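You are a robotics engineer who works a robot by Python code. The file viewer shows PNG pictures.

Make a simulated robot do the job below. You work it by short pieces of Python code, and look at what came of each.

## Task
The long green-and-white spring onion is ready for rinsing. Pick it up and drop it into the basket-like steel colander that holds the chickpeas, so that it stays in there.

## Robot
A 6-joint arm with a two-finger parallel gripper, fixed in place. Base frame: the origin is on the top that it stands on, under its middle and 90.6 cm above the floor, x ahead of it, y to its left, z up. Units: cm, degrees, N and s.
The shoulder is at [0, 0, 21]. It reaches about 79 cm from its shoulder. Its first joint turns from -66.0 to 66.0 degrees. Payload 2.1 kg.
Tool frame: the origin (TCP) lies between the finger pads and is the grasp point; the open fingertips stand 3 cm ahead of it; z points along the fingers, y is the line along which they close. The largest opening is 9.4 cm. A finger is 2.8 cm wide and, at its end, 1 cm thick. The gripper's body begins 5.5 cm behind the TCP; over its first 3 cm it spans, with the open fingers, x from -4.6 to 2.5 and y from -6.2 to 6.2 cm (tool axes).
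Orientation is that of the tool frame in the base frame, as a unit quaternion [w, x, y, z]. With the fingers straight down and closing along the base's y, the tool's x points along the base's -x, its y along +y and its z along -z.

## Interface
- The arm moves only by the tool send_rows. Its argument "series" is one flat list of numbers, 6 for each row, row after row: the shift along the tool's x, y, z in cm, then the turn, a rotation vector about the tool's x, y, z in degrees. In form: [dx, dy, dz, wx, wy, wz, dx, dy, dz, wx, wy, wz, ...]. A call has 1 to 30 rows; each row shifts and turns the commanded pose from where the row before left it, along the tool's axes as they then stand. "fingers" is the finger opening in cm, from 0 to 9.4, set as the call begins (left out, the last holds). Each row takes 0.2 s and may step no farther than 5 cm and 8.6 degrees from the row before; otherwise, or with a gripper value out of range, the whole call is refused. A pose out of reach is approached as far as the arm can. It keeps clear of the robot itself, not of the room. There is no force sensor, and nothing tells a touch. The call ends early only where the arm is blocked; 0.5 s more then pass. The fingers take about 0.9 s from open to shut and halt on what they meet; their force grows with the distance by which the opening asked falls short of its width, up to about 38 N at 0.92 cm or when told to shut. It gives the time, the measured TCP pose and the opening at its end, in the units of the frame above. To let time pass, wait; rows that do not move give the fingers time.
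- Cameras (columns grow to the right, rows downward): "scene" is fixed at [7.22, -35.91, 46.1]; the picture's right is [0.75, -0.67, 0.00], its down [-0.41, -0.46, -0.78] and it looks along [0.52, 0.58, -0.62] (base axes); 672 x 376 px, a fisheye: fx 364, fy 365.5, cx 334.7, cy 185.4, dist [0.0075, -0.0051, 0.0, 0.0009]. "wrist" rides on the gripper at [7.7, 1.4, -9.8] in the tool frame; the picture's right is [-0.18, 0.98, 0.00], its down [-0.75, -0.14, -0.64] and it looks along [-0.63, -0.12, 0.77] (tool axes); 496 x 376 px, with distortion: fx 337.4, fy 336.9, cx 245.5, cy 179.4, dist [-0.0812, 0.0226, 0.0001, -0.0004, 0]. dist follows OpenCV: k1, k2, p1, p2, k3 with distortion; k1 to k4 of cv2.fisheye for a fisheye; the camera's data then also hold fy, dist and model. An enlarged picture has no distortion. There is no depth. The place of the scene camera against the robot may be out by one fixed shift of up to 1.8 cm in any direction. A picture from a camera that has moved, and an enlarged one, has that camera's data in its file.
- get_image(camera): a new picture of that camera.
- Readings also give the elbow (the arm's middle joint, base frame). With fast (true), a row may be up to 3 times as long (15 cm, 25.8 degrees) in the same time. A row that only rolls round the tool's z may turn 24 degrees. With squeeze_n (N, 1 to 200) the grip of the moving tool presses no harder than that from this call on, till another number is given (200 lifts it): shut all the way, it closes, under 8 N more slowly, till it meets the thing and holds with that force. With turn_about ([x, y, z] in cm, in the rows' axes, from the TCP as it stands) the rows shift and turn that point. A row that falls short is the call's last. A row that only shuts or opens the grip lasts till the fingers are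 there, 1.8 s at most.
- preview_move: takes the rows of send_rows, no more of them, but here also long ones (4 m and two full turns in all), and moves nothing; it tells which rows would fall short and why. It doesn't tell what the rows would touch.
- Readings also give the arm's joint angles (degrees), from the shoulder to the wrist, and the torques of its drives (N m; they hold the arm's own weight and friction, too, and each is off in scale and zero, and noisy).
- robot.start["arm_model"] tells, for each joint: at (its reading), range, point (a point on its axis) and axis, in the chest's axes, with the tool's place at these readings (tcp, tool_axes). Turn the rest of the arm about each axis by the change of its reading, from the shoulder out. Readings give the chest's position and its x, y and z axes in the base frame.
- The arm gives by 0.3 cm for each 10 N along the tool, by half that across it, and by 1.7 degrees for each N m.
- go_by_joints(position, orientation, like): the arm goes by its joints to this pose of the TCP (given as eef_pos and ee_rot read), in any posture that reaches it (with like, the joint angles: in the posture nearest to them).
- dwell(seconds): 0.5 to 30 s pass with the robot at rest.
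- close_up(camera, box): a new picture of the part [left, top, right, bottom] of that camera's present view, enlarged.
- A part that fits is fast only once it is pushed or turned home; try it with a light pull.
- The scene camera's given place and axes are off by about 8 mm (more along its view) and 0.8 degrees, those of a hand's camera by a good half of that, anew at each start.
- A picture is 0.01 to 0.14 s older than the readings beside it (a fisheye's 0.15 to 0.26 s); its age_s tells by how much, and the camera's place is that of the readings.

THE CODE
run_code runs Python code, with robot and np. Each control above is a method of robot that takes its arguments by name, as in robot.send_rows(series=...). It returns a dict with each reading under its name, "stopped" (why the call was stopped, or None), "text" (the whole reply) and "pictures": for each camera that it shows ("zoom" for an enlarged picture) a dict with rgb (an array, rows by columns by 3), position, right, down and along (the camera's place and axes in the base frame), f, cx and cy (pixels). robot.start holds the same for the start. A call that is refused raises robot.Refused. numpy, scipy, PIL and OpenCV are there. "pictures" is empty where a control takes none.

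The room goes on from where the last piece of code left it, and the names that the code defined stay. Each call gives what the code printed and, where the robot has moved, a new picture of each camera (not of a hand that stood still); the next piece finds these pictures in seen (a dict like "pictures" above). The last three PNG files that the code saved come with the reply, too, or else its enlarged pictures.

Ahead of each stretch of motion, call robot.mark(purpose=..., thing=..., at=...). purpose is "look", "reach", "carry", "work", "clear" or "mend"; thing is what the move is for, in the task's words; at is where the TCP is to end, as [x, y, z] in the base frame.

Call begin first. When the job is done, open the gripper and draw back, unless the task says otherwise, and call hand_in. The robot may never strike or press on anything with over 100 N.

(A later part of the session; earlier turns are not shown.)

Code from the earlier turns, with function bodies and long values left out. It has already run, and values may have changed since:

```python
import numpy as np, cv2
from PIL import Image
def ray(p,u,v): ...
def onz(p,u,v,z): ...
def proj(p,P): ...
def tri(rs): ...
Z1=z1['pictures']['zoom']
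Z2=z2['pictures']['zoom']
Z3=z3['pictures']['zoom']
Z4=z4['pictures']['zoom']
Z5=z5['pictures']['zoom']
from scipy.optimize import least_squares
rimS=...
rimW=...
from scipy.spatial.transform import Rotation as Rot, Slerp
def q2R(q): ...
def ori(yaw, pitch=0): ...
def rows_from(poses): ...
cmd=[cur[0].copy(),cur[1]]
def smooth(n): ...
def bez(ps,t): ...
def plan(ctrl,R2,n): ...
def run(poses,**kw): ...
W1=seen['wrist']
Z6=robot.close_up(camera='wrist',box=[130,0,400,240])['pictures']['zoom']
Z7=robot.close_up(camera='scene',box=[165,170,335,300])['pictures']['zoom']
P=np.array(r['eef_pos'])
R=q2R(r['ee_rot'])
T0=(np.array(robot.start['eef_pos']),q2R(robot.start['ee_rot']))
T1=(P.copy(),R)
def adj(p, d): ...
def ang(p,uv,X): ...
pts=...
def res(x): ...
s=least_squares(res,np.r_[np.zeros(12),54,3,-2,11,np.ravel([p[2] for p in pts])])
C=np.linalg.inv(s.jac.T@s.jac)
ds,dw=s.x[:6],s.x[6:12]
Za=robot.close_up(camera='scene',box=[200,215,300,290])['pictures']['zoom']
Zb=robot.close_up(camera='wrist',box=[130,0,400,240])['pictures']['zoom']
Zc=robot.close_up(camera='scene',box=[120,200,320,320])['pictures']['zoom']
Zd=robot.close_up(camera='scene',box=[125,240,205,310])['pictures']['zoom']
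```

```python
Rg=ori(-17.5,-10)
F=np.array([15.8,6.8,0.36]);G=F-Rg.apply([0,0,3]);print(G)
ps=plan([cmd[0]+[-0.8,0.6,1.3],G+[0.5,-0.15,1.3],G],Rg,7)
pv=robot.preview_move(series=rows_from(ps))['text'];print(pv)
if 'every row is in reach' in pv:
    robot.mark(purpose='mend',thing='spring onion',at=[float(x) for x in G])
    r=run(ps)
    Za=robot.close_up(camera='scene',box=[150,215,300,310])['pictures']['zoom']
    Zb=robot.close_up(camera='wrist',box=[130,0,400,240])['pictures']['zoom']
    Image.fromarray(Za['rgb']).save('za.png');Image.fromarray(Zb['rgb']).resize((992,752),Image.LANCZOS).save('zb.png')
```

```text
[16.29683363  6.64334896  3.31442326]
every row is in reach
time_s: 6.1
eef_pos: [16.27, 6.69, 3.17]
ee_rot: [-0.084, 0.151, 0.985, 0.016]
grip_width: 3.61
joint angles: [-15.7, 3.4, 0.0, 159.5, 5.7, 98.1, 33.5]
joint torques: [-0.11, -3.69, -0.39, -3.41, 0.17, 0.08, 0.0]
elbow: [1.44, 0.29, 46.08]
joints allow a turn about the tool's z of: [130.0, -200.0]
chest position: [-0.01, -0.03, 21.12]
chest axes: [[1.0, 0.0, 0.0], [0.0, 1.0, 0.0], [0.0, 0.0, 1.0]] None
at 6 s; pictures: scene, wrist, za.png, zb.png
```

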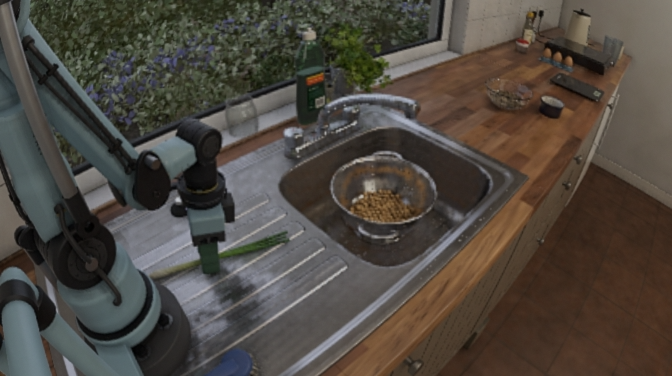

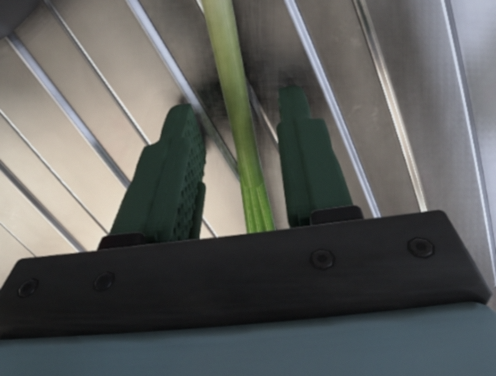

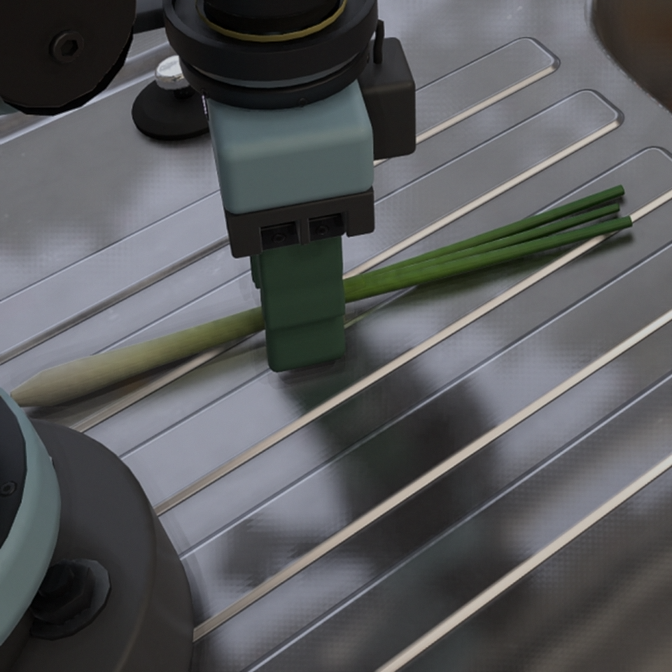

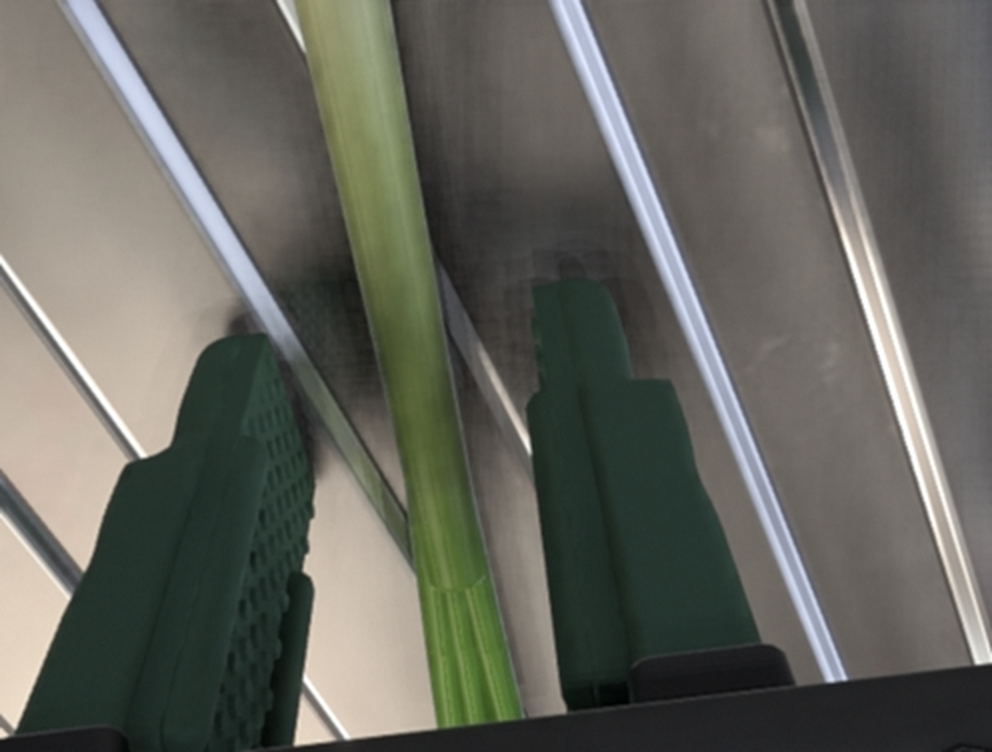

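```python
robot.mark(purpose='reach',thing='spring onion',at=[float(x) for x in G])
r=robot.send_rows(series=[0]*6,fingers=0,squeeze_n=16);print(r['text'],r['stopped'])
Zb=robot.close_up(camera='wrist',box=[130,0,400,240])['pictures']['zoom']
Za=robot.close_up(camera='scene',box=[150,215,300,310])['pictures']['zoom']
Image.fromarray(Za['rgb']).save('za.png');Image.fromarray(Zb['rgb']).resize((992,752),Image.LANCZOS).save('zb.png')
```

```text
time_s: 8.2
eef_pos: [16.31, 6.63, 3.29]
ee_rot: [-0.086, 0.15, 0.985, 0.014]
grip_width: 1.1
joint angles: [-15.8, 3.1, 0.0, 158.9, 5.6, 98.3, 33.6]
joint torques: [0.15, -3.7, -0.51, -3.0, 0.02, -0.12, -0.07]
elbow: [1.27, 0.23, 46.14]
joints allow a turn about the tool's z of: [130.0, -200.0]
chest position: [-0.01, -0.03, 21.12]
chest axes: [[1.0, 0.0, 0.0], [0.0, 1.0, 0.0], [0.0, 0.0, 1.0]] None
at 8 s; pictures: scene, wrist, za.png, zb.png
```

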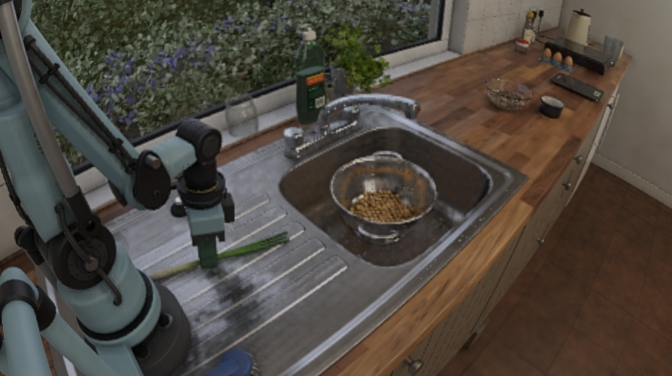

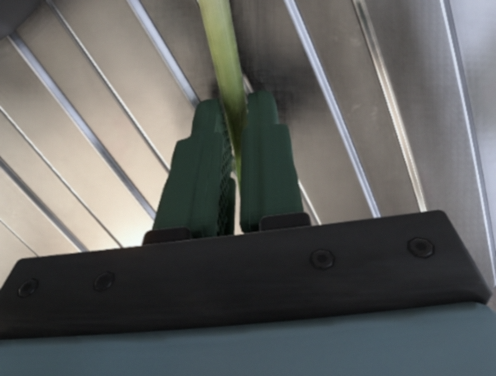

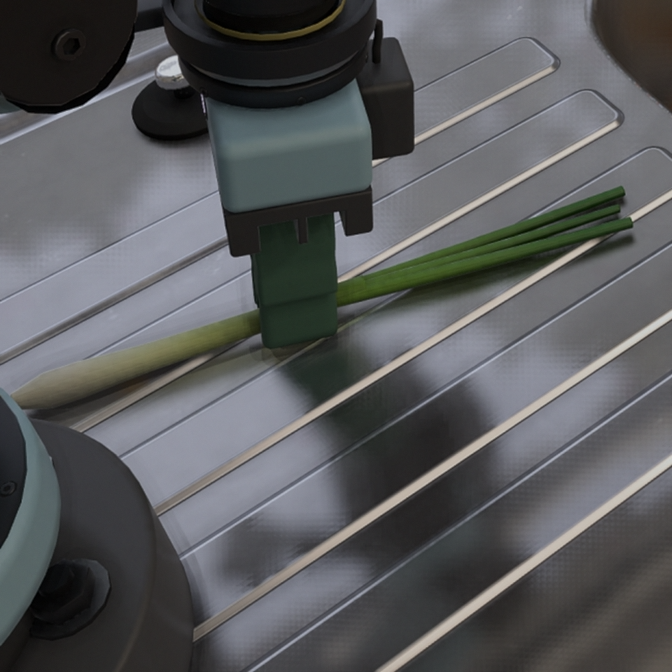

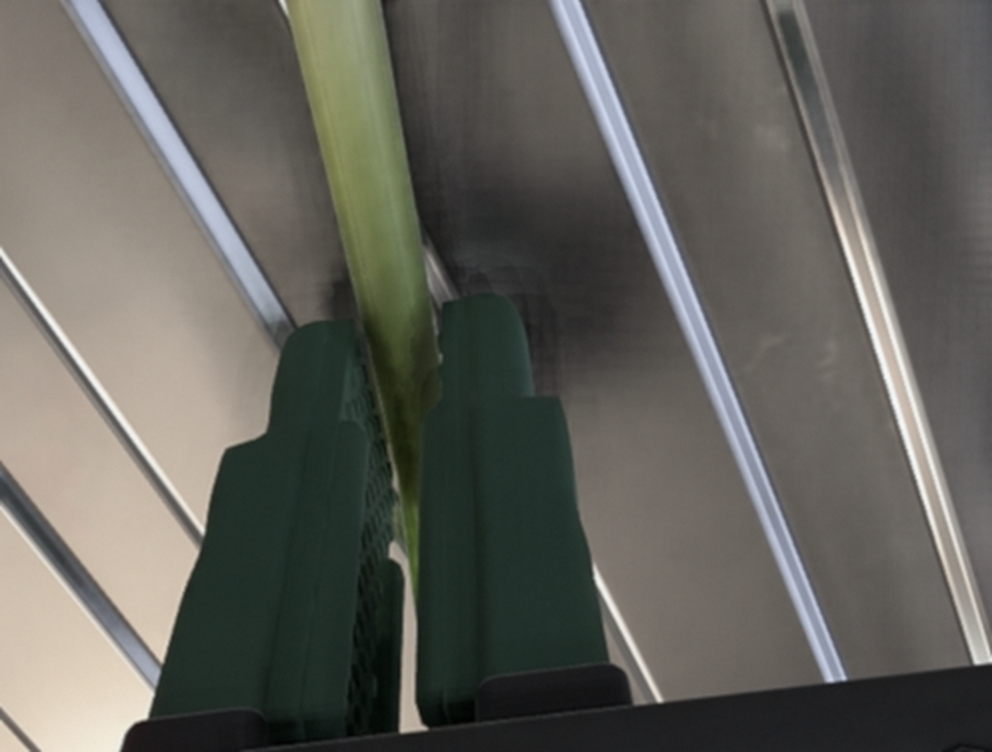

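```python
Ze=robot.close_up(camera='scene',box=[312,70,428,160])['pictures']['zoom']
Image.fromarray(Ze['rgb']).resize((1344,1344),Image.LANCZOS).save('ze.png')
print({k:v for k,v in Ze.items() if k!='rgb'})
Image.fromarray(Z5['rgb'][30:330,350:496]).resize((146*4,300*4),Image.LANCZOS).save('z5c.png')
```

```text
{'position': array([  7.22, -35.91,  46.1 ]), 'right': array([ 0.7463, -0.6656,  0.    ]), 'down': array([-0.4133, -0.4635, -0.7838]), 'along': array([ 0.5217,  0.585 , -0.621 ]), 'f': 2002.8, 'cx': 128.7, 'cy': 739.9, 'age_s': 0.233}
at 8 s; pictures: ze.png, z5c.png
```

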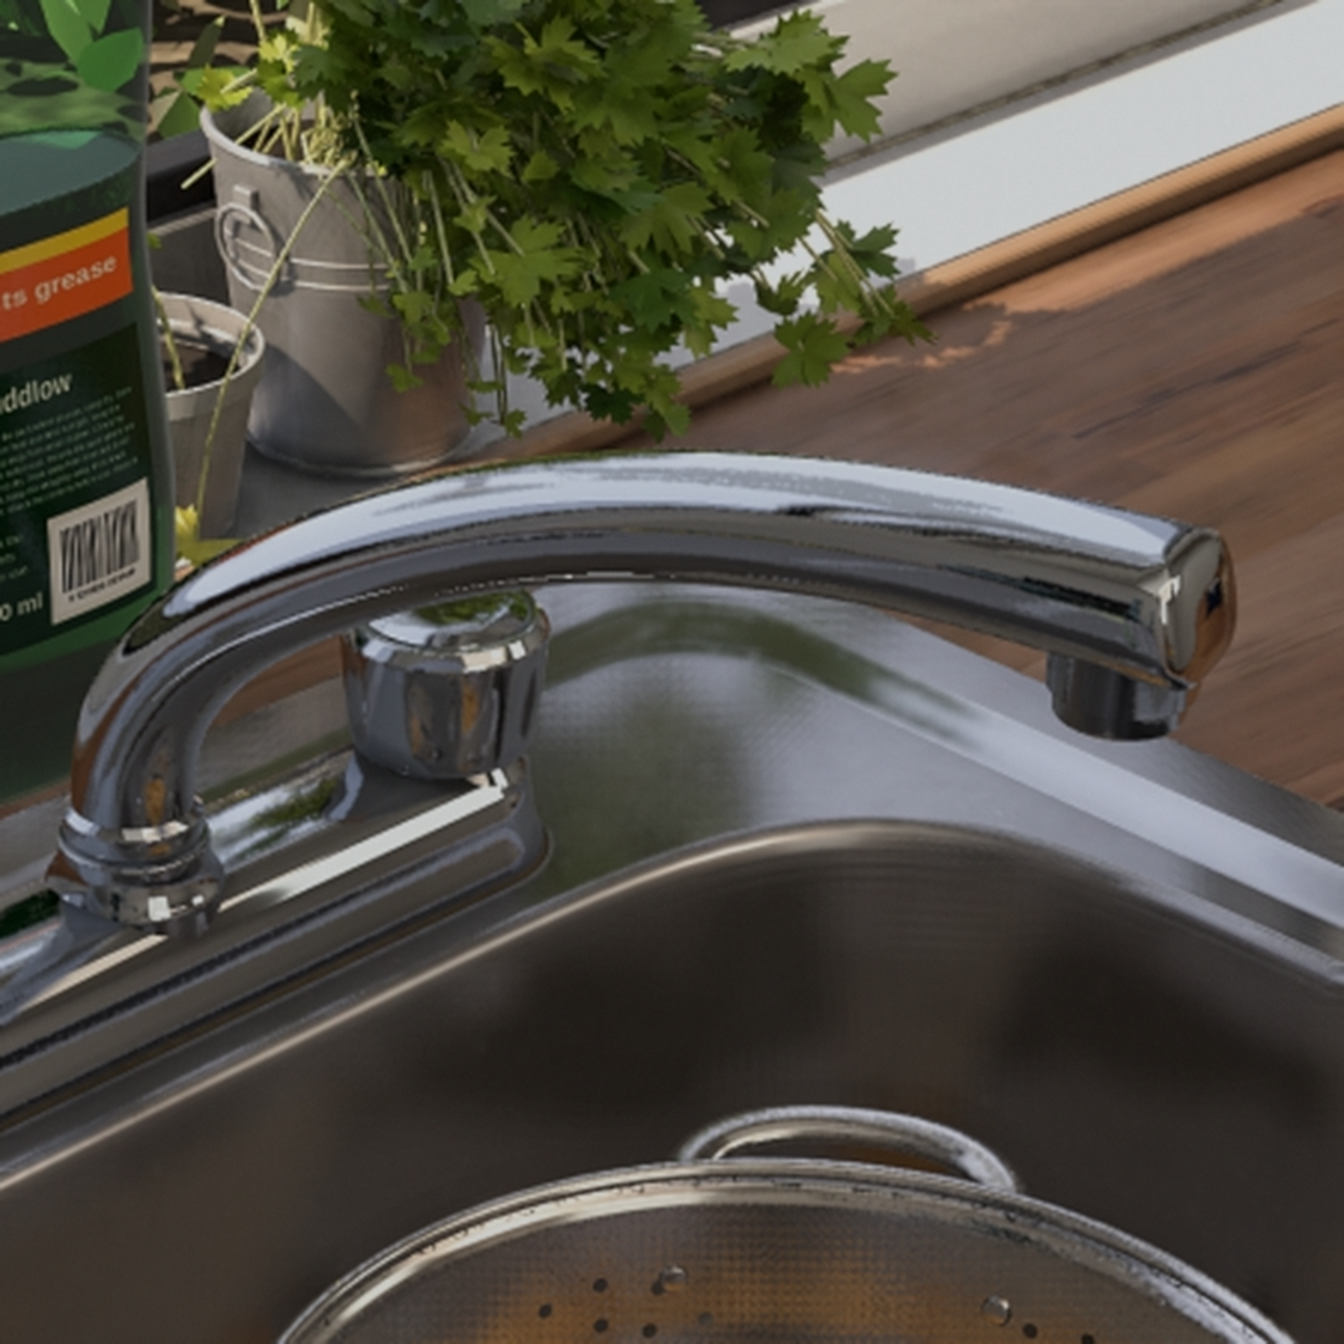

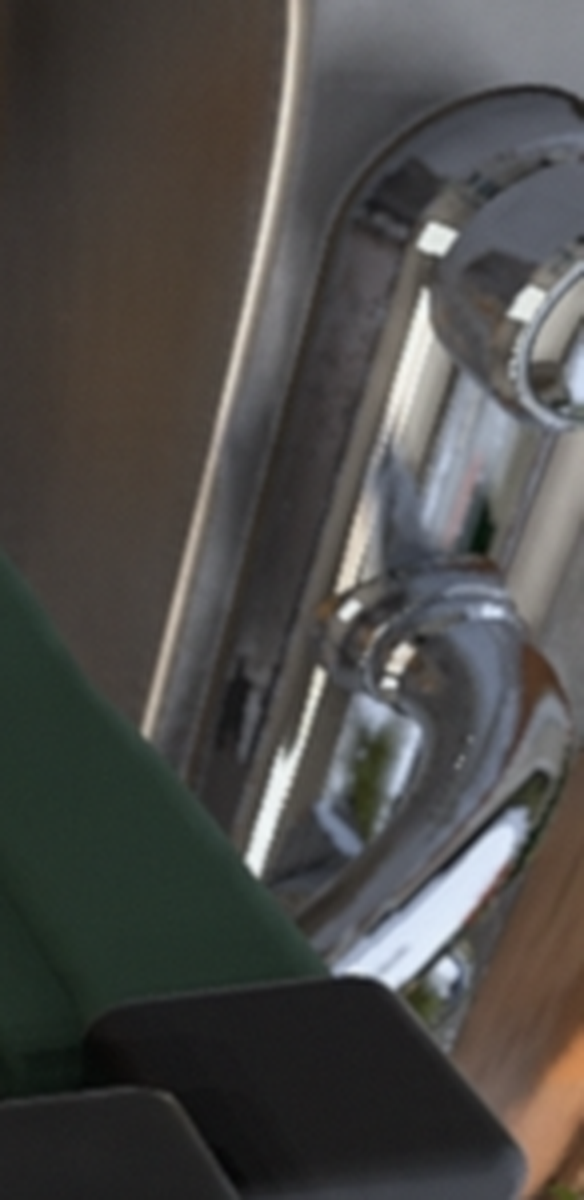

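```python
Es=adj(Ze,ds);W5=adj(Z5,dw)
w5=lambda u,v:(350+u/4,30+v/4)
B,e=tri([ray(Es,135/2,820/2),ray(W5,*w5(448,652))]);print(B,e)
cs=[(135,820),(140,750),(172,675),(240,610),(330,565),(450,532),(600,513),(750,517),(900,540),(1050,575),(1190,608)]
cw=[w5(*p) for p in [(490,720),(482,790),(440,860),(385,925),(350,960)]]
for th in (-30,-45,-55,-65,-75,-85):
    n=np.array([-np.sin(np.radians(th)),np.cos(np.radians(th)),0]);pp=[]
    for uv in cs+[(1110,725)]:
        o,d=ray(Es,uv[0]/2,uv[1]/2);pp.append(o+d*((B-o)@n)/(d@n))
    pp=np.array(pp);t=np.linspace(0,len(cs)-1,300)
    dense=np.array([np.interp(t,range(len(cs)),pp[:-1,k]) for k in range(3)]).T
    im=np.array([proj(W5,X) for X in dense])
    print(th,[round(float(np.min(np.linalg.norm(im-c,axis=1))),1) for c in cw],'end',pp[-2].round(1),'nozzle',pp[-1].round(1),'mid',pp[7].round(1),'nozzle px',proj(W5,pp[-1]).round(0))
# chickpea level
for z in (-8,-10,-12):
    a=np.array([onz(adj(Z3,dw),*uv,z) for uv in [(157,175),(165,130),(190,95),(240,80),(290,100),(190,215),(245,218),(280,215)]])
    f=least_squares(lambda x:np.hypot(a[:,0]-x[0],a[:,1]-x[1])-x[2],[55,3,6]).x
    b=np.array([onz(adj(Z2,ds),*uv,z) for uv in [(178,365),(200,335),(235,310),(290,298),(345,315),(385,345),(408,370)]])
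    g=least_squares(lambda x:np.hypot(b[:,0]-x[0],b[:,1]-x[1])-x[2],[55,3,6]).x
    print(z,f.round(1),g.round(1))
```

```text
[55.17838697 23.17397352  3.51155313] [np.float64(0.08973041626051223), np.float64(0.08973041626050565)]
-30 [2.3, 5.5, 10.1, 13.3, 14.5] end [75.4 11.5  5.9] nozzle [74.1 12.2  3.3] mid [66.5 16.6  9.1] nozzle px [316. 339.]
-45 [2.0, 4.1, 7.3, 9.2, 9.6] end [70.3  8.   8.9] nozzle [69.4  8.9  6.3] mid [64.  14.4 10.7] nozzle px [298. 336.]
-55 [1.8, 3.2, 5.5, 6.5, 6.4] end [67.3  5.9 10.7] nozzle [66.6  6.9  8.1] mid [62.3 12.9 11.7] nozzle px [286. 335.]
-65 [1.5, 2.2, 3.5, 3.7, 3.0] end [64.2  3.8 12.5] nozzle [63.7  4.9  9.9] mid [60.6 11.5 12.8] nozzle px [271. 333.]
-75 [1.3, 1.0, 1.3, 0.5, 0.9] end [61.   1.6 14.4] nozzle [60.7  2.7 11.9] mid [58.8  9.8 13.9] nozzle px [253. 330.]
-85 [0.9, 0.7, 1.6, 3.5, 5.4] end [57.3 -0.9 16.6] nozzle [57.2  0.3 14.1] mid [56.5  7.9 15.3] nozzle px [229. 327.]
-8 [54.3  3.2  7.1] [53.2  1.5  7. ]
-10 [55.4  3.5  7.4] [54.9  2.9  7.2]
-12 [56.6  3.8  7.7] [56.6  4.2  7.5]
at 8 s; pictures: none, as the robot has not moved
```

```python
def spout(th):
    n=np.array([-np.sin(np.radians(th)),np.cos(np.radians(th)),0]);pp=[]
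    for uv in cs+[(1110,725)]:
        o,d=ray(Es,uv[0]/2,uv[1]/2);pp.append(o+d*((B-o)@n)/(d@n))
    pp=np.array(pp);t=np.linspace(0,len(pp)-1,80)
    return np.array([np.interp(t,range(len(pp)),pp[:,k]) for k in range(3)]).T
SP={th:spout(th) for th in (-75,-85)}
u_t=Rg.inv().apply([np.cos(np.radians(-17.5)),np.sin(np.radians(-17.5)),0]); a_t=np.array([0,0,2.6])
def onion(p,R): return np.array([p+R.apply(a_t+u_t*s) for s in np.linspace(-12.4,14.3,40)])
def clear(p,R,col=(55.2,3.3,-3.06,11.37)):
    out=[];O=onion(p,R)
    for th,S in SP.items():
        q=R.inv().apply(S-p)
        box=np.linalg.norm(np.maximum(0,np.maximum([-4.8,-6.2,-12]-q,q-[3.5,6.2,-5.5])),axis=1)
        cyl=np.hypot(np.maximum(0,np.hypot(q[:,0],q[:,1])-4.5),np.maximum(0,np.maximum(-24-q[:,2],q[:,2]+12)))
        out+=[min(box.min(),cyl.min())-1.3,np.linalg.norm(O[:,None]-S[None],axis=2).min()-1.3-1]
    out.append(np.hypot(np.hypot(O[:,0]-col[0],O[:,1]-col[1])-col[3],O[:,2]-col[2]).min()-0.9)
    return np.round(out,1),O[0].round(1),O[-1].round(1)
Rs=ori(-19,2);Ps=np.array([41,7.5,5.8])-Rs.apply([0,0,3])
ps=plan([cmd[0]+[0.8,0,7],Ps+[-14,0,1],Ps],Rs,13)
for p,R in ps: print(p.round(1),*clear(p,R))
sv=list(cmd);cmd[:]=[Ps,Rs]
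Rf=ori(-20,28);Pf=np.array([57.6,2.4,-1.5])-Rf.apply(a_t)
ps2=plan([Ps+[7,-2.2,-2.5],Pf+[-3,1,1.5],Pf],Rf,12);cmd[:]=sv
print()
for p,R in ps2: print(p.round(1),*clear(p,R))
print(robot.preview_move(series=rows_from(ps+ps2[1:]))['text'])
```

```text
[16.3  6.6  3.3] [31.6 30.4 30.2 28.5 13.9] [ 4.  10.5  0.8] [29.5  2.5  0.8]
[16.3  6.6  3.7] [31.7 30.2 30.2 28.3 14. ] [ 4.1 10.5  1.1] [29.6  2.5  1.2]
[16.6  6.7  4.6] [31.7 29.6 30.1 27.6 14.1] [ 4.3 10.5  1.8] [29.8  2.5  2.2]
[17.1  6.7  5.8] [31.4 28.7 29.8 26.6 14.1] [ 4.9 10.6  2.8] [30.4  2.5  3.6]
[18.2  6.8  7. ] [30.7 27.3 29.1 25.1 13.9] [ 6.1 10.7  3.8] [31.4  2.5  5.1]
[19.9  6.9  8. ] [29.2 25.3 27.8 23.  13.4] [ 7.8 10.8  4.6] [33.2  2.5  6.4]
[22.2  7.   8.8] [27.1 22.8 25.6 20.4 12.5] [10.3 10.9  5.1] [35.6  2.6  7.5]
[25.2  7.2  9.2] [24.3 19.8 22.8 17.4 11.6] [13.4 11.1  5.2] [38.5  2.7  8.3]
[28.6  7.3  9.4] [21.1 16.5 19.6 14.  11.1] [16.9 11.2  5. ] [41.9  2.8  8.8]
[32.1  7.4  9.3] [17.8 13.2 16.1 10.7 10.7] [20.5 11.3  4.7] [45.5  2.9  9. ]
[35.5  7.5  9.2] [14.6  9.9 12.9  7.8 10.2] [23.9 11.4  4.3] [48.8  3.   9.1]
[38.3  7.5  9. ] [11.9  7.2 10.1  5.6  9.5] [26.8 11.4  4. ] [51.6  3.   9.2]
[40.2  7.5  8.8] [10.1  5.3  8.3  4.4  9.1] [28.8 11.5  3.7] [53.5  3.   9.2]
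[40.9  7.5  8.8] [9.4 4.7 7.6 4.  8.9] [29.5 11.5  3.6] [54.2  3.   9.2]

[40.9  7.5  8.8] [9.4 4.7 7.6 4.  8.9] [29.5 11.5  3.6] [54.2  3.   9.2]
[41.3  7.4  8.6] [9.1 4.3 7.2 3.8 8.7] [30.  11.3  3.4] [54.6  2.8  9.1]
[42.4  7.1  8.2] [8.1 3.4 6.2 3.4 8. ] [31.2 10.9  2.6] [55.7  2.5  9.1]
[44.1  6.6  7.5] [6.8 2.2 4.9 3.1 6.8] [33.1 10.4  1.5] [57.3  2.   8.9]
[46.   6.   6.6] [5.3 1.5 3.4 3.6 5.1] [35.3  9.7  0.1] [59.2  1.4  8.6]
[48.1  5.3  5.6] [3.9 1.8 1.9 4.6 3.1] [37.8  9.  -1.6] [61.2  0.8  8.3]
[50.2  4.7  4.4] [2.7 2.8 0.7 5.8 0.7] [40.2  8.2 -3.3] [63.   0.2  8. ]
[52.   4.2  3.3] [ 1.7  3.9 -0.3  7.  -0.1] [42.5  7.6 -5. ] [64.7 -0.3  7.6]
[53.6  3.7  2.4] [ 1.   4.9 -0.9  8.1  2.1] [44.5  7.  -6.5] [66.  -0.7  7.4]
[54.9  3.3  1.7] [ 0.6  5.7 -1.   8.9  3.9] [46.2  6.5 -7.6] [67.  -1.1  7.3]
[55.7  3.   1.2] [ 0.4  6.2 -0.3  9.5  5.3] [47.4  6.1 -8.5] [67.7 -1.3  7.3]
[56.3  2.9  0.9] [0.3 6.5 0.1 9.9 5.9] [48.2  5.8 -9. ] [68.1 -1.4  7.3]
[56.5  2.8  0.8] [ 0.3  6.6  0.2 10.   5.8] [48.4  5.7 -9.1] [68.2 -1.5  7.3]
every row is in reach
at 8 s; pictures: scene, wrist
```

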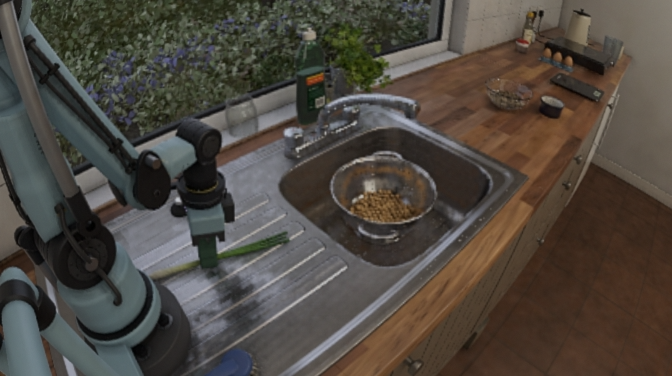

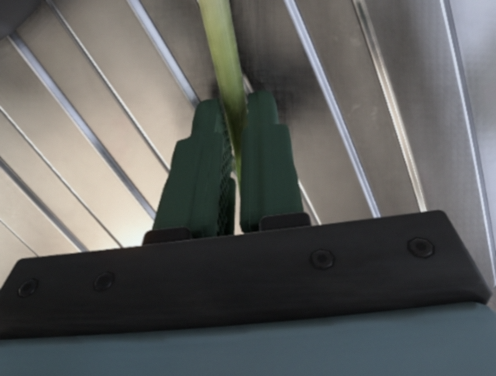

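```python
SPa=np.vstack([spout(th)[::2] for th in (-70,-76,-82)])
COL=np.array([55.2,3.3,-3.06,11.37])
def ori3(yaw,tilt,roll): # onion heading, bulb-down tilt, lean about the onion's own axis
    return Rot.from_euler('ZYX',[yaw,-tilt,roll],degrees=True)*ori(0,-10)
ss=np.linspace(-12.4,14.3,28);OL=a_t+ss[:,None]*u_t
orad=np.interp(ss,[-12.4,-10,-8.5,-5,3,14.3],[.5,.5,.9,.55,.55,1.1])
GP=np.array([[x,y,z] for x in(-4.8,2.6) for y in(-6.2,0,6.2) for z in(-5.5,-12)]+[[x,y,z] for x in(-1.4,1.4) for y in(-3.2,3.2) for z in(3,0,-3)]+[[10,y,z] for y in(-1.5,4) for z in(-8,-13)])
def surf(X):  # clearance to colander wall/rim/peas and to the drainer level outside the sink
    rr=np.hypot(X[:,0]-COL[0],X[:,1]-COL[1]);z=X[:,2]
    rim=np.hypot(rr-COL[3],z-COL[2])
    wall=np.interp(z,[-10.7,-8.5,-6,-3],[7.3,9,10.3,11])
    d=np.where(z>COL[2],rim,np.minimum((wall-rr)*0.85,z+10.4))
    d=np.where((z<COL[2])&(rr>COL[3]),np.minimum(rim,-(COL[2]-z)),d)
    ins=np.minimum.reduce([X[:,0]-35,75-X[:,0],X[:,1]+15.5,19.5-X[:,1]])
    dk=np.where(ins>0,np.hypot(ins,np.maximum(z,0)),z)
    return np.minimum(d,dk)
def clr(p,R):
    O=p+R.apply(OL);q=R.inv().apply(SPa-p)
    bx=lambda lo,hi:np.linalg.norm(np.maximum(0,np.maximum(lo-q,q-hi)),axis=1).min()
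    cyl=np.hypot(np.maximum(0,np.hypot(q[:,0],q[:,1])-4.5),np.maximum(0,np.maximum(-24-q[:,2],q[:,2]+12))).min()
    g=min(bx(np.array([-4.8,-6.2,-12]),np.array([2.6,6.2,-5.5])),bx(np.array([-1.4,-3.5,-5.5]),np.array([1.4,3.5,3])),bx(np.array([2,-1.5,-13]),np.array([10,4,-8])),cyl)-1.3
    return np.array([g,(np.linalg.norm(O[:,None]-SPa[None],axis=2).min(1)-orad).min()-1.3,(surf(O)-orad).min(),surf(p+R.apply(GP)).min()])
def pose(yaw,tilt,roll,s,z,lat=0):  # root end at s along the heading from the colander's centre, height z
    R=ori3(yaw,tilt,roll);c,sn=np.cos(np.radians(yaw)),np.sin(np.radians(yaw))
    root=np.array([COL[0]+s*c-lat*sn,COL[1]+s*sn+lat*c,z]);return root-R.apply(OL[0]),R
resu=[]
for yaw in range(-90,46,15):
  best={}
  for roll in (0,15,30,45):
    b=None
    for tilt in (25,30,35,40,45):
      for lat in (0,-2):
        c=np.min([clr(*pose(yaw,tilt,roll,s_,z_,lat)) for s_,z_ in ((-11,0),(-8.5,-2.5),(-7,-6))],axis=0)
        sc=min(c[0],c[1]+0.5,c[3])
        if b is None or sc>b[0]: b=(round(sc,1),tilt,lat,c.round(1).tolist())
    print(yaw,roll,b)
```

```text
-90 0 (np.float64(-1.3), 25, 0, [-1.3, 5.5, 2.3, 5.3])
-90 15 (np.float64(-0.7), 40, -2, [-0.7, 3.4, 2.1, 6.7])
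-90 30 (np.float64(1.6), 25, -2, [1.6, 6.5, 2.1, 3.7])
-90 45 (np.float64(4.1), 30, -2, [4.1, 5.3, 2.1, 4.2])
-75 0 (np.float64(-1.3), 25, 0, [-1.3, 4.9, 2.3, 5.3])
-75 15 (np.float64(-0.2), 45, -2, [-0.2, 2.1, 2.1, 7.4])
-75 30 (np.float64(2.2), 45, -2, [2.2, 2.1, 2.1, 7.2])
-75 45 (np.float64(3.8), 35, -2, [3.9, 3.3, 2.1, 4.9])
-60 0 (np.float64(-1.3), 25, 0, [-1.3, 4.4, 2.3, 5.3])
-60 15 (np.float64(0.4), 45, -2, [0.4, 1.0, 2.1, 7.4])
-60 30 (np.float64(1.7), 40, -2, [1.7, 1.6, 2.1, 6.4])
-60 45 (np.float64(2.9), 35, -2, [3.2, 2.4, 2.1, 4.9])
-45 0 (np.float64(-1.2), 45, -2, [-1.2, -0.2, 2.1, 7.7])
-45 15 (np.float64(0.3), 45, -2, [0.8, -0.2, 2.1, 7.4])
-45 30 (np.float64(1.0), 40, -2, [1.5, 0.5, 2.1, 6.4])
-45 45 (np.float64(2.1), 35, -2, [2.3, 1.6, 2.1, 4.9])
-30 0 (np.float64(-0.8), 45, -2, [-0.5, -1.3, 2.1, 7.7])
-30 15 (np.float64(0.1), 40, -2, [0.1, -0.3, 2.1, 6.7])
-30 30 (np.float64(0.3), 35, -2, [0.3, 1.0, 2.1, 5.4])
-30 45 (np.float64(1.5), 35, -2, [1.5, 1.0, 2.1, 4.9])
-15 0 (np.float64(-0.6), 45, 0, [-0.5, -1.1, 2.3, 8.9])
-15 15 (np.float64(-0.3), 40, -2, [0.5, -0.8, 2.1, 6.7])
-15 30 (np.float64(-0.1), 35, -2, [-0.1, 0.4, 2.1, 5.4])
-15 45 (np.float64(0.7), 35, -2, [0.7, 0.4, 2.1, 4.9])
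0 0 (np.float64(-1.0), 40, 0, [-0.5, -1.5, 2.3, 8.3])
0 15 (np.float64(-0.8), 35, -2, [-0.8, -0.7, 2.1, 5.7])
0 30 (np.float64(-0.6), 35, -2, [-0.6, -0.7, 2.1, 5.4])
0 45 (np.float64(-0.2), 35, -2, [-0.0, -0.7, 2.1, 4.9])
15 0 (np.float64(-0.6), 40, 0, [-0.3, -1.1, 2.3, 8.3])
15 15 (np.float64(-0.6), 40, 0, [-0.5, -1.1, 2.3, 7.7])
15 30 (np.float64(-0.6), 40, 0, [-0.6, -1.1, 2.3, 7.3])
15 45 (np.float64(-0.6), 40, 0, [-0.5, -1.1, 2.3, 5.6])
30 0 (np.float64(-1.0), 45, -2, [-0.1, -1.5, 2.1, 7.7])
30 15 (np.float64(-1.0), 45, -2, [-0.1, -1.5, 2.1, 7.4])
30 30 (np.float64(-1.0), 45, -2, [-0.0, -1.5, 2.1, 6.6])
30 45 (np.float64(-0.8), 40, -2, [-0.8, -1.2, 2.1, 5.2])
45 0 (np.float64(-0.9), 45, -2, [-0.9, -1.4, 2.1, 7.7])
45 15 (np.float64(-1.0), 45, -2, [-1.0, -1.4, 2.1, 7.4])
45 30 (np.float64(-1.0), 45, -2, [-1.0, -1.4, 2.1, 6.1])
45 45 (np.float64(-0.9), 45, -2, [-0.8, -1.4, 2.1, 4.7])
at 8 s; pictures: none, as the robot has not moved
```

```python
Y,TI,RO=-78,31,43
Ps,Rs=pose(Y,TI-4,RO,-8.5,2.5,-7.0)
Pf,Rf=pose(Y,TI,RO,-6.6,-8.3,-1.2)
print(Ps,Pf,Rf.apply([0,0,1]))
def plan2(ctrl,R2,n,t0=0.0):
    sl=Slerp([0,1],Rot.concatenate([cmd[1],R2]));out=[]
    for k,t in enumerate(smooth(n)):
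        a=np.clip((k/n-t0)/(1-t0),0,1);a=0.5*a+0.5*a*a*(3-2*a)
        out.append((bez([cmd[0]]+ctrl,t),sl(a)))
    return out
ps=plan2([cmd[0]+[0.5,0,11],Ps+[-17,4,4],Ps],Rs,20,0.2)
for p,R in ps: print(p.round(1),clr(p,R).round(1),(p+R.apply(OL[0])).round(1),(p+R.apply(OL[-1])).round(1))
rw=np.array(rows_from(ps)).reshape(-1,6);print(np.linalg.norm(rw[:,:3],axis=1).max(),np.linalg.norm(rw[:,3:],axis=1).max())
sv=list(cmd);cmd[:]=[Ps,Rs]
ps2=plan([Ps+[3.5,0,-3],Pf+[0,0.5,4],Pf],Rf,9);cmd[:]=sv
print()
for p,R in ps2: print(p.round(1),clr(p,R).round(1),(p+R.apply(OL[0])).round(1),(p+R.apply(OL[-1])).round(1))
print(robot.preview_move(series=rows_from(ps+ps2[1:]))['text'])
```

```text
[47.08160917 -0.57314631 10.00297889] [53.03571156 -0.68853649 -0.07583748] [ 0.70313901 -0.07761211 -0.706804  ]
[16.3  6.6  3.3] [30.7 29.2 -0.3  0.1] [ 4.  10.5  0.8] [29.5  2.5  0.8]
[16.3  6.6  3.6] [30.7 29.1 -0.1  0.4] [ 4.1 10.5  1. ] [29.5  2.5  1. ]
[16.4  6.6  4.2] [30.7 28.8  0.6  1. ] [ 4.1 10.5  1.7] [29.6  2.5  1.7]
[16.5  6.6  5.2] [30.6 28.3  1.5  2. ] [ 4.3 10.5  2.6] [29.7  2.4  2.6]
[16.9  6.5  6.4] [30.4 27.6  2.7  3.2] [ 4.6 10.4  3.8] [30.1  2.4  3.8]
[17.4  6.4  7.7] [30.4 26.5  4.   4.4] [ 5.4 10.7  4.7] [30.6  1.9  5.5]
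[18.3  6.2  8.9] [29.9 25.3  4.9  5.7] [ 6.6 10.9  5.6] [31.4  1.2  7.3]
[19.6  5.9 10.1] [29.  23.9  5.7  6.8] [ 8.2 11.2  6.2] [32.4  0.3  9. ]
[21.2  5.6 11.1] [27.7 22.4  6.1  7.7] [10.4 11.5  6.6] [33.8 -0.7 10.6]
[23.2  5.1 11.8] [26.2 20.7  6.3  8.4] [13.  11.6  6.8] [35.4 -1.9 12. ]
[25.5  4.5 12.3] [24.5 19.   6.2  8.7] [16.1 11.7  6.7] [37.3 -3.1 13.2]
[28.1  3.9 12.5] [22.5 17.3  6.   8.7] [19.5 11.7  6.5] [39.3 -4.5 14.1]
[30.9  3.3 12.5] [20.4 15.6  5.5  8.6] [23.3 11.7  6. ] [41.4 -5.9 14.7]
[33.8  2.6 12.3] [18.3 14.1  5.   8.2] [27.2 11.5  5.5] [43.5 -7.2 15.1]
[36.7  1.9 12. ] [15.9 13.   4.3  7.8] [31.1 11.3  4.8] [45.6 -8.5 15.3]
[39.4  1.2 11.6] [13.4 12.2  3.7  7.9] [34.9 11.1  4.2] [47.5 -9.7 15.2]
[41.9  0.6 11.1] [10.8 11.3  4.4  8.8] [38.3 10.8  3.6] [ 49.1 -10.8  15.1]
[44.   0.1 10.7] [ 8.8 10.3  6.6  9.4] [41.4 10.5  3.1] [ 50.4 -11.7  14.9]
[45.7 -0.2 10.3] [7.3 9.5 5.6 8.9] [43.9 10.3  2.8] [ 51.3 -12.4  14.8]
[46.7 -0.5 10.1] [6.3 9.  5.1 8.7] [45.7 10.2  2.5] [ 51.7 -12.9  14.6]
[47.1 -0.6 10. ] [6.  8.8 5.1 8.7] [46.6 10.2  2.5] [ 51.5 -13.1  14.6]
2.980134258046575 5.365953168001578

[47.1 -0.6 10. ] [6.  8.8 5.1 8.7] [46.6 10.2  2.5] [ 51.5 -13.1  14.6]
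[47.4 -0.6  9.7] [5.9 8.6 4.8 8.5] [46.9 10.1  2.2] [ 51.9 -13.1  14.3]
[48.4 -0.6  8.9] [5.6 8.3 4.  7.9] [47.9 10.1  1.3] [ 52.8 -13.1  13.6]
[49.6 -0.5  7.6] [5.5 8.1 3.3 7.3] [49.1 10.1 -0.1] [ 54.  -13.   12.5]
[50.8 -0.5  6.1] [4.8 8.3 2.9 6.7] [50.4 10.  -1.7] [ 55.2 -12.9  11.1]
[51.9 -0.4  4.5] [4.  9.  2.2 5.8] [51.4 10.  -3.4] [ 56.3 -12.8   9.7]
[52.6 -0.5  2.9] [ 3.6 10.1  2.3  4.9] [52.2  9.9 -5.2] [ 57.  -12.7   8.2]
[52.9 -0.5  1.4] [ 3.9 11.2  2.   3.7] [52.5  9.7 -6.7] [ 57.3 -12.8   6.8]
[53.  -0.6  0.3] [ 4.5 12.   1.7  2.6] [52.6  9.6 -7.9] [ 57.4 -12.8   5.8]
[53.  -0.7 -0.1] [ 4.8 12.4  1.5  2.2] [52.7  9.5 -8.3] [ 57.4 -12.9   5.5]
every row is in reach
at 8 s; pictures: scene, wrist
```

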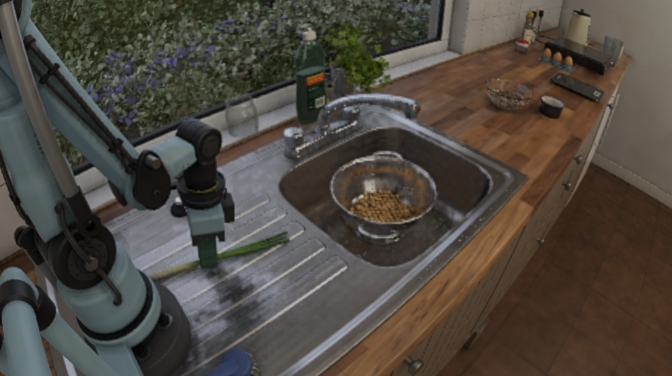

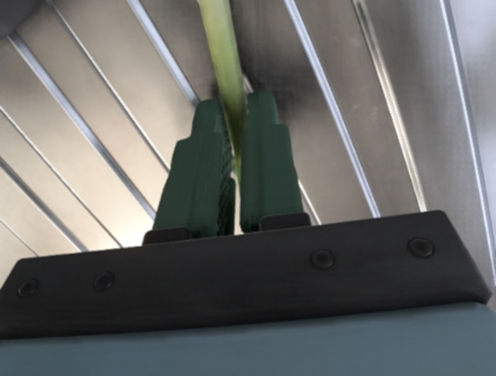

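```python
robot.mark(purpose='carry',thing='spring onion',at=[float(x) for x in Ps])
r=run(ps)
Za=robot.close_up(camera='scene',box=[270,70,480,270])['pictures']['zoom']
im=Za['rgb'].copy();A=adj(Za,ds);Pn,Rn=np.array(r['eef_pos']),q2R(r['ee_rot'])
for X in (Pn+Rn.apply(OL))[[0,9,18,27]]: cv2.circle(im,tuple(np.int32(proj(A,X)).tolist()),3,(255,0,0),-1)
for a in np.radians(np.arange(0,360,30)): cv2.circle(im,tuple(np.int32(proj(A,[COL[0]+COL[3]*np.cos(a),COL[1]+COL[3]*np.sin(a),COL[2]])).tolist()),2,(0,255,255),-1)
Image.fromarray(im).resize((1100,1100),Image.LANCZOS).save('za.png')
Wn=seen['wrist'] if False else robot.get_image(camera='wrist')['pictures']['wrist']
im=cv2.resize(Wn['rgb'],None,fx=2,fy=2,interpolation=cv2.INTER_CUBIC);A=adj(Wn,dw)
for a in np.radians(np.arange(0,360,15)): cv2.circle(im,tuple(np.int32(2*proj(A,[COL[0]+COL[3]*np.cos(a),COL[1]+COL[3]*np.sin(a),COL[2]])).tolist()),3,(0,255,255),-1)
for X in SP[-75][::6]: cv2.circle(im,tuple(np.int32(np.clip(2*proj(A,X),-5000,5000)).tolist()),3,(255,0,255),-1)
Image.fromarray(im).save('zb.png')
```

```text
time_s: 12.5
eef_pos: [47.23, -0.63, 10.12]
ee_rot: [0.326, 0.488, 0.788, 0.185]
grip_width: 1.09
joint angles: [0.1, 20.9, 0.0, 144.1, -2.0, 46.0, 64.1]
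joint torques: [-0.14, -8.74, -0.29, -5.75, 0.04, -0.86, -0.04]
elbow: [8.96, -0.04, 44.44]
joints allow a turn about the tool's z of: [100.0, -230.0]
chest position: [-0.01, -0.03, 21.12]
chest axes: [[1.0, 0.0, 0.0], [0.0, 1.0, 0.0], [0.0, 0.0, 1.0]] None
at 13 s; pictures: scene, wrist, za.png, zb.png
```

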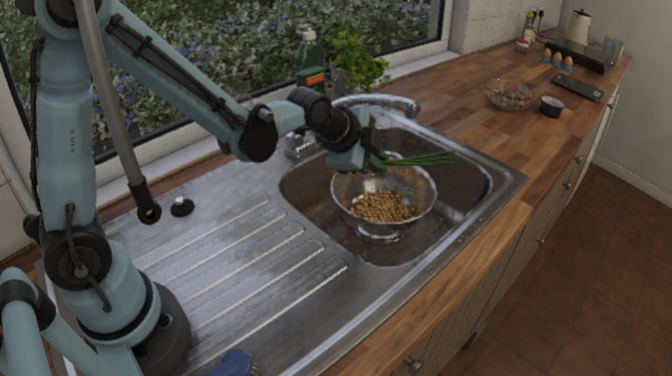

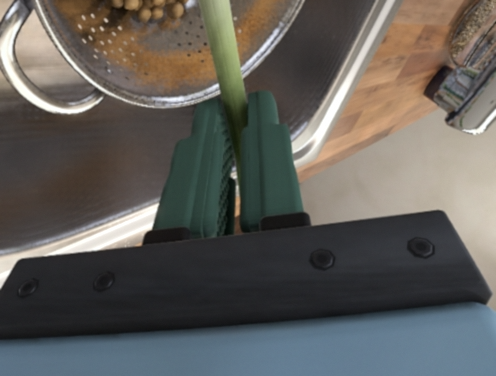

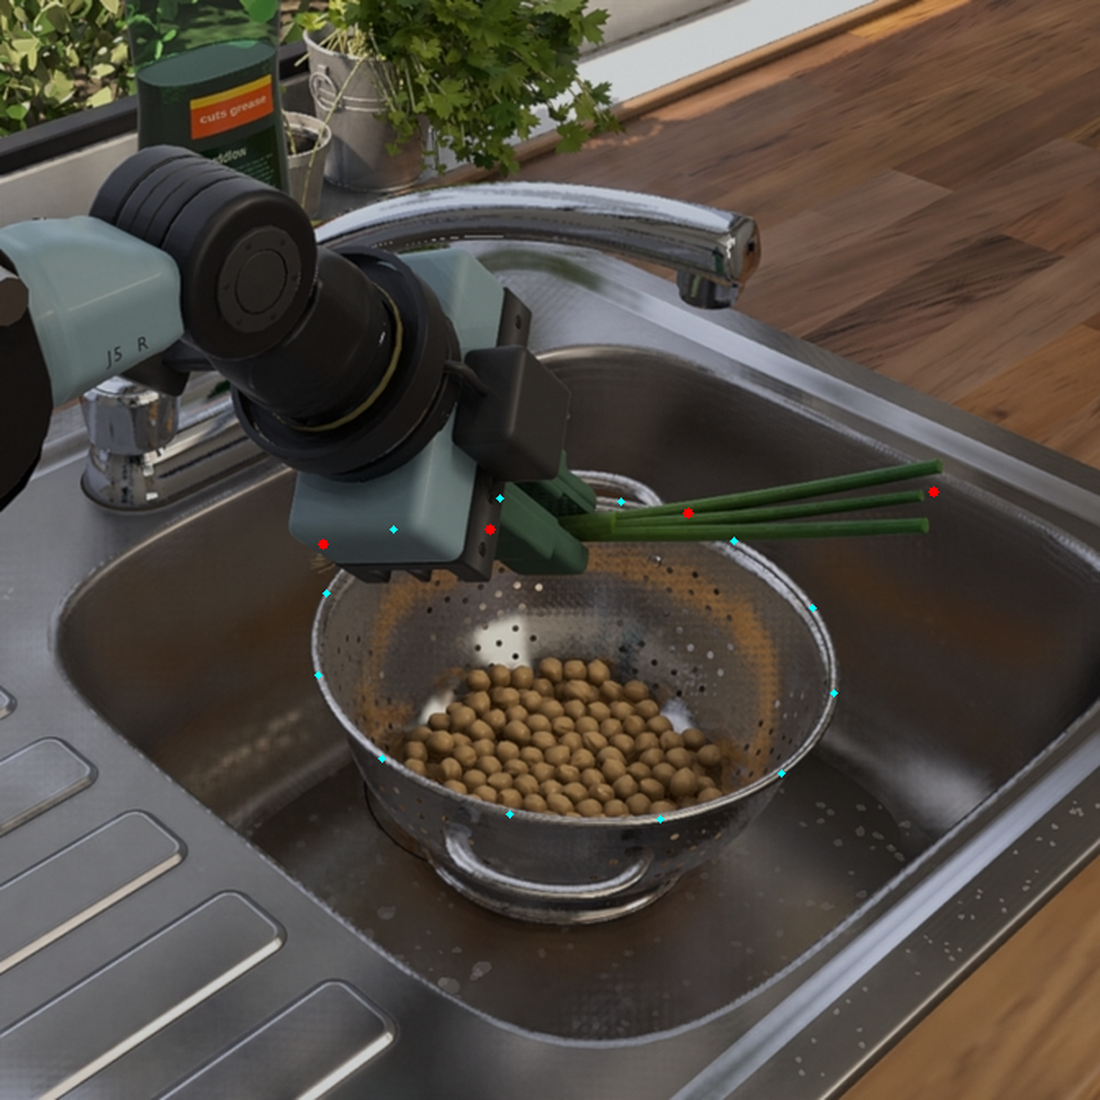

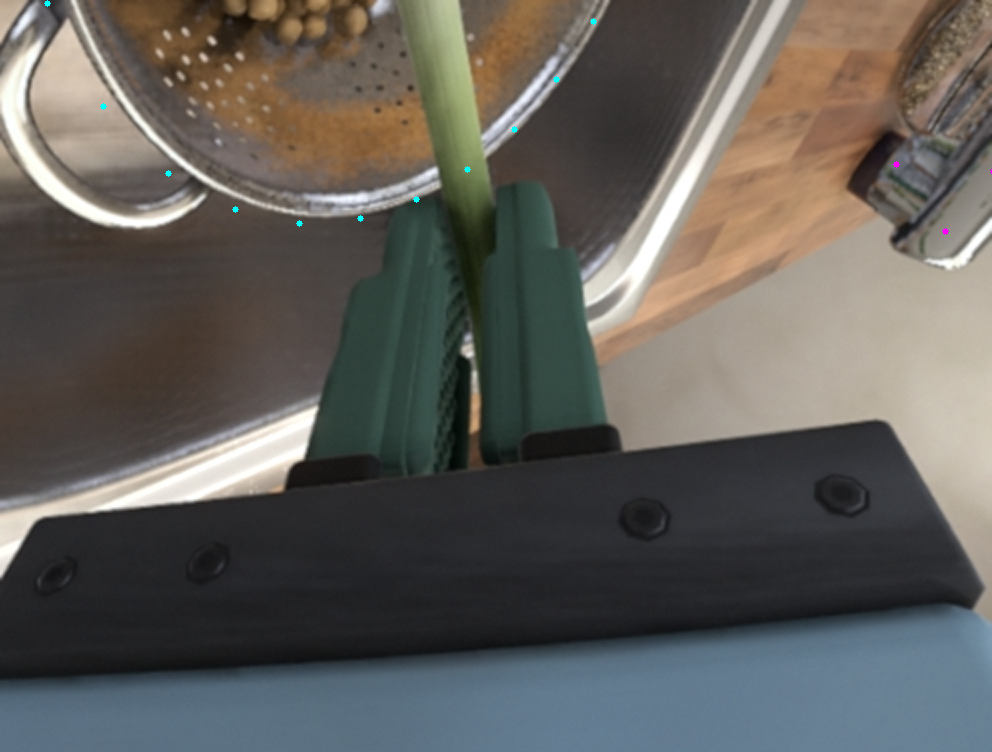

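```python
rimW2=[(76,10),(100,70),(135,125),(180,168),(240,198),(310,211),(370,206),(420,188),(505,135),(550,80),(598,10)]
def res2(x):
    r_=list(res(x));c=x[12:16];p=adj(Wn,x[6:12])
    for u,v in rimW2: r_.append((np.hypot(*(onz(p,u/2,v/2,c[2])[:2]-c[:2]))-c[3])/0.15)
    return np.array(r_)
s2=least_squares(res2,s.x);print(s2.x[:16].round(2),np.std(s2.fun))
ds,dw=s2.x[:6],s2.x[6:12];COL=s2.x[12:16].copy()
print('nozzle',tri([ray(adj(Ze,ds),1110/2,722/2),ray(adj(Wn,dw),868/2,160/2)]))
print('cap',tri([ray(adj(Ze,ds),1190/2,608/2),ray(adj(Wn,dw),930/2,255/2)]))
print('handle',tri([ray(adj(Z2,ds),270,466),ray(adj(Z3,dw),126,78),ray(adj(Wn,dw),42/2,170/2)]))
SPa=np.vstack([spout(th)[::2] for th in (-73,-78)])
Pf,Rf=pose(Y,TI,40,-6.6,-8.6,-0.8)
ps2=plan([Ps+[3.5,0,-3],Pf+[0,0.5,4],Pf],Rf,10)
for p,R in ps2: print(p.round(1),clr(p,R).round(1),(p+R.apply(OL[0])).round(1),(p+R.apply(OL[-1])).round(1))
print((Pf+Rf.apply(GP)).round(1)[:12])
print(robot.preview_move(series=rows_from(ps2))['text'])
```

```text
[-7.400e-01 -2.100e-01  5.300e-01 -2.800e-01 -9.000e-02  2.300e-01
  1.100e-01  5.000e-02 -2.100e-01 -5.400e-01  2.700e-01  2.000e-02
  5.572e+01  3.530e+00 -3.430e+00  1.151e+01] 0.4728255841230362
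nozzle (array([60.5867542 ,  2.42159595, 11.79671953]), [np.float64(0.28466632205952624), np.float64(0.2846663220595212)])
cap (array([60.51398094,  1.09131479, 14.64840177]), [np.float64(0.16262144260773653), np.float64(0.16262144260773237)])
handle (array([44.06149787, -5.02250385, -4.48357901]), [np.float64(0.030417612399584123), np.float64(0.09017267394686246), np.float64(0.0637485901376817)])
[47.1 -0.6 10. ] [ 7.2 10.1  5.4  9. ] [46.6 10.2  2.5] [ 51.5 -13.1  14.6]
[47.4 -0.6  9.8] [7.  9.9 5.2 8.8] [46.9 10.1  2.2] [ 51.8 -13.1  14.4]
[48.2 -0.6  9.1] [6.5 9.5 4.5 8.3] [47.7 10.1  1.5] [ 52.6 -13.1  13.8]
[49.3 -0.5  8. ] [6.1 9.  3.8 7.7] [48.8 10.1  0.3] [ 53.7 -13.   12.8]
[50.6 -0.4  6.7] [6.  8.8 3.2 7.1] [50.1 10.2 -1.1] [ 55.  -12.8  11.6]
[51.9 -0.3  5.2] [5.3 9.  3.2 6.5] [51.4 10.2 -2.7] [ 56.2 -12.7  10.3]
[52.9 -0.2  3.7] [4.3 9.6 2.3 5.7] [52.4 10.2 -4.3] [ 57.2 -12.5   8.8]
[53.6 -0.1  2.2] [ 3.8 10.5  2.2  5.1] [53.1 10.1 -5.9] [ 57.9 -12.5   7.5]
[53.9 -0.2  0.9] [ 4.1 11.4  1.9  4. ] [53.5 10.  -7.3] [ 58.2 -12.5   6.3]
[54.  -0.3  0. ] [ 4.5 12.1  1.6  3.1] [53.6  9.9 -8.2] [ 58.3 -12.5   5.5]
[54.  -0.3 -0.3] [ 4.6 12.4  1.3  2.8] [53.6  9.8 -8.6] [ 58.3 -12.6   5.2]
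[[47.6 -6.9  2.2]
 [43.2 -6.2  7. ]
 [51.8 -3.9  5.6]
 [47.4 -3.2 10.4]
 [56.  -0.9  9.1]
 [51.7 -0.3 13.8]
 [45.4 -0.5 -0.7]
 [41.   0.2  4.1]
 [49.6  2.5  2.7]
 [45.2  3.2  7.5]
 [53.8  5.5  6.1]
 [49.5  6.2 10.9]]
every row is in reach
at 13 s; pictures: scene, wrist
```

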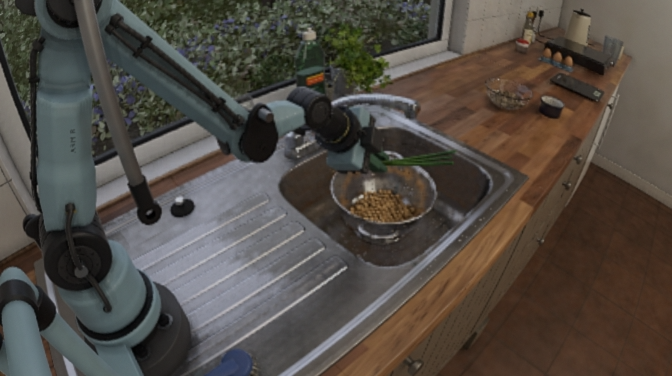

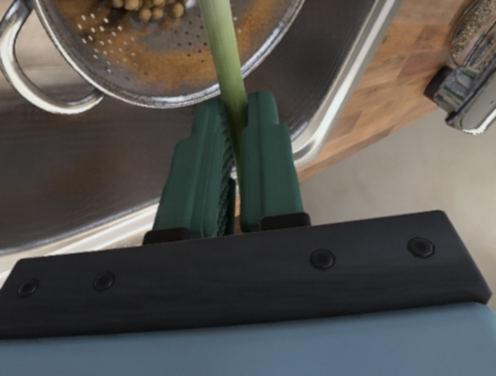

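```python
Pf,Rf=pose(Y,28,38,-6.7,-8.7,-0.8)
ps2=plan([Ps+[3.5,0,-3],Pf+[-0.2,0.4,4],Pf],Rf,10)
c=np.min([clr(p,R) for p,R in ps2],axis=0);print(c,Pf)
if c[0]>3 and c[2]>1 and c[3]>2:
    robot.mark(purpose='carry',thing='spring onion',at=[float(x) for x in Pf])
    r=run(ps2)
    Za=robot.close_up(camera='scene',box=[290,90,480,270])['pictures']['zoom']
    Image.fromarray(Za['rgb']).resize((1000,1000),Image.LANCZOS).save('za.png')
```

```text
[4.06143936 9.03538146 1.2        2.55165156] [54.16970266 -0.5792868  -0.88506831]
time_s: 14.8
eef_pos: [54.27, -0.56, -0.86]
ee_rot: [0.308, 0.507, 0.791, 0.15]
grip_width: 1.09
joint angles: [-1.3, 52.8, 0.0, 151.8, -6.8, 50.4, 69.0]
joint torques: [0.06, -11.2, -0.45, -4.48, -0.02, -0.87, -0.04]
elbow: [20.08, 0.48, 36.15]
joints allow a turn about the tool's z of: [100.0, -240.0]
chest position: [-0.01, -0.03, 21.12]
chest axes: [[1.0, 0.0, 0.0], [0.0, 1.0, 0.0], [0.0, 0.0, 1.0]] None
at 15 s; pictures: scene, wrist, za.png
```

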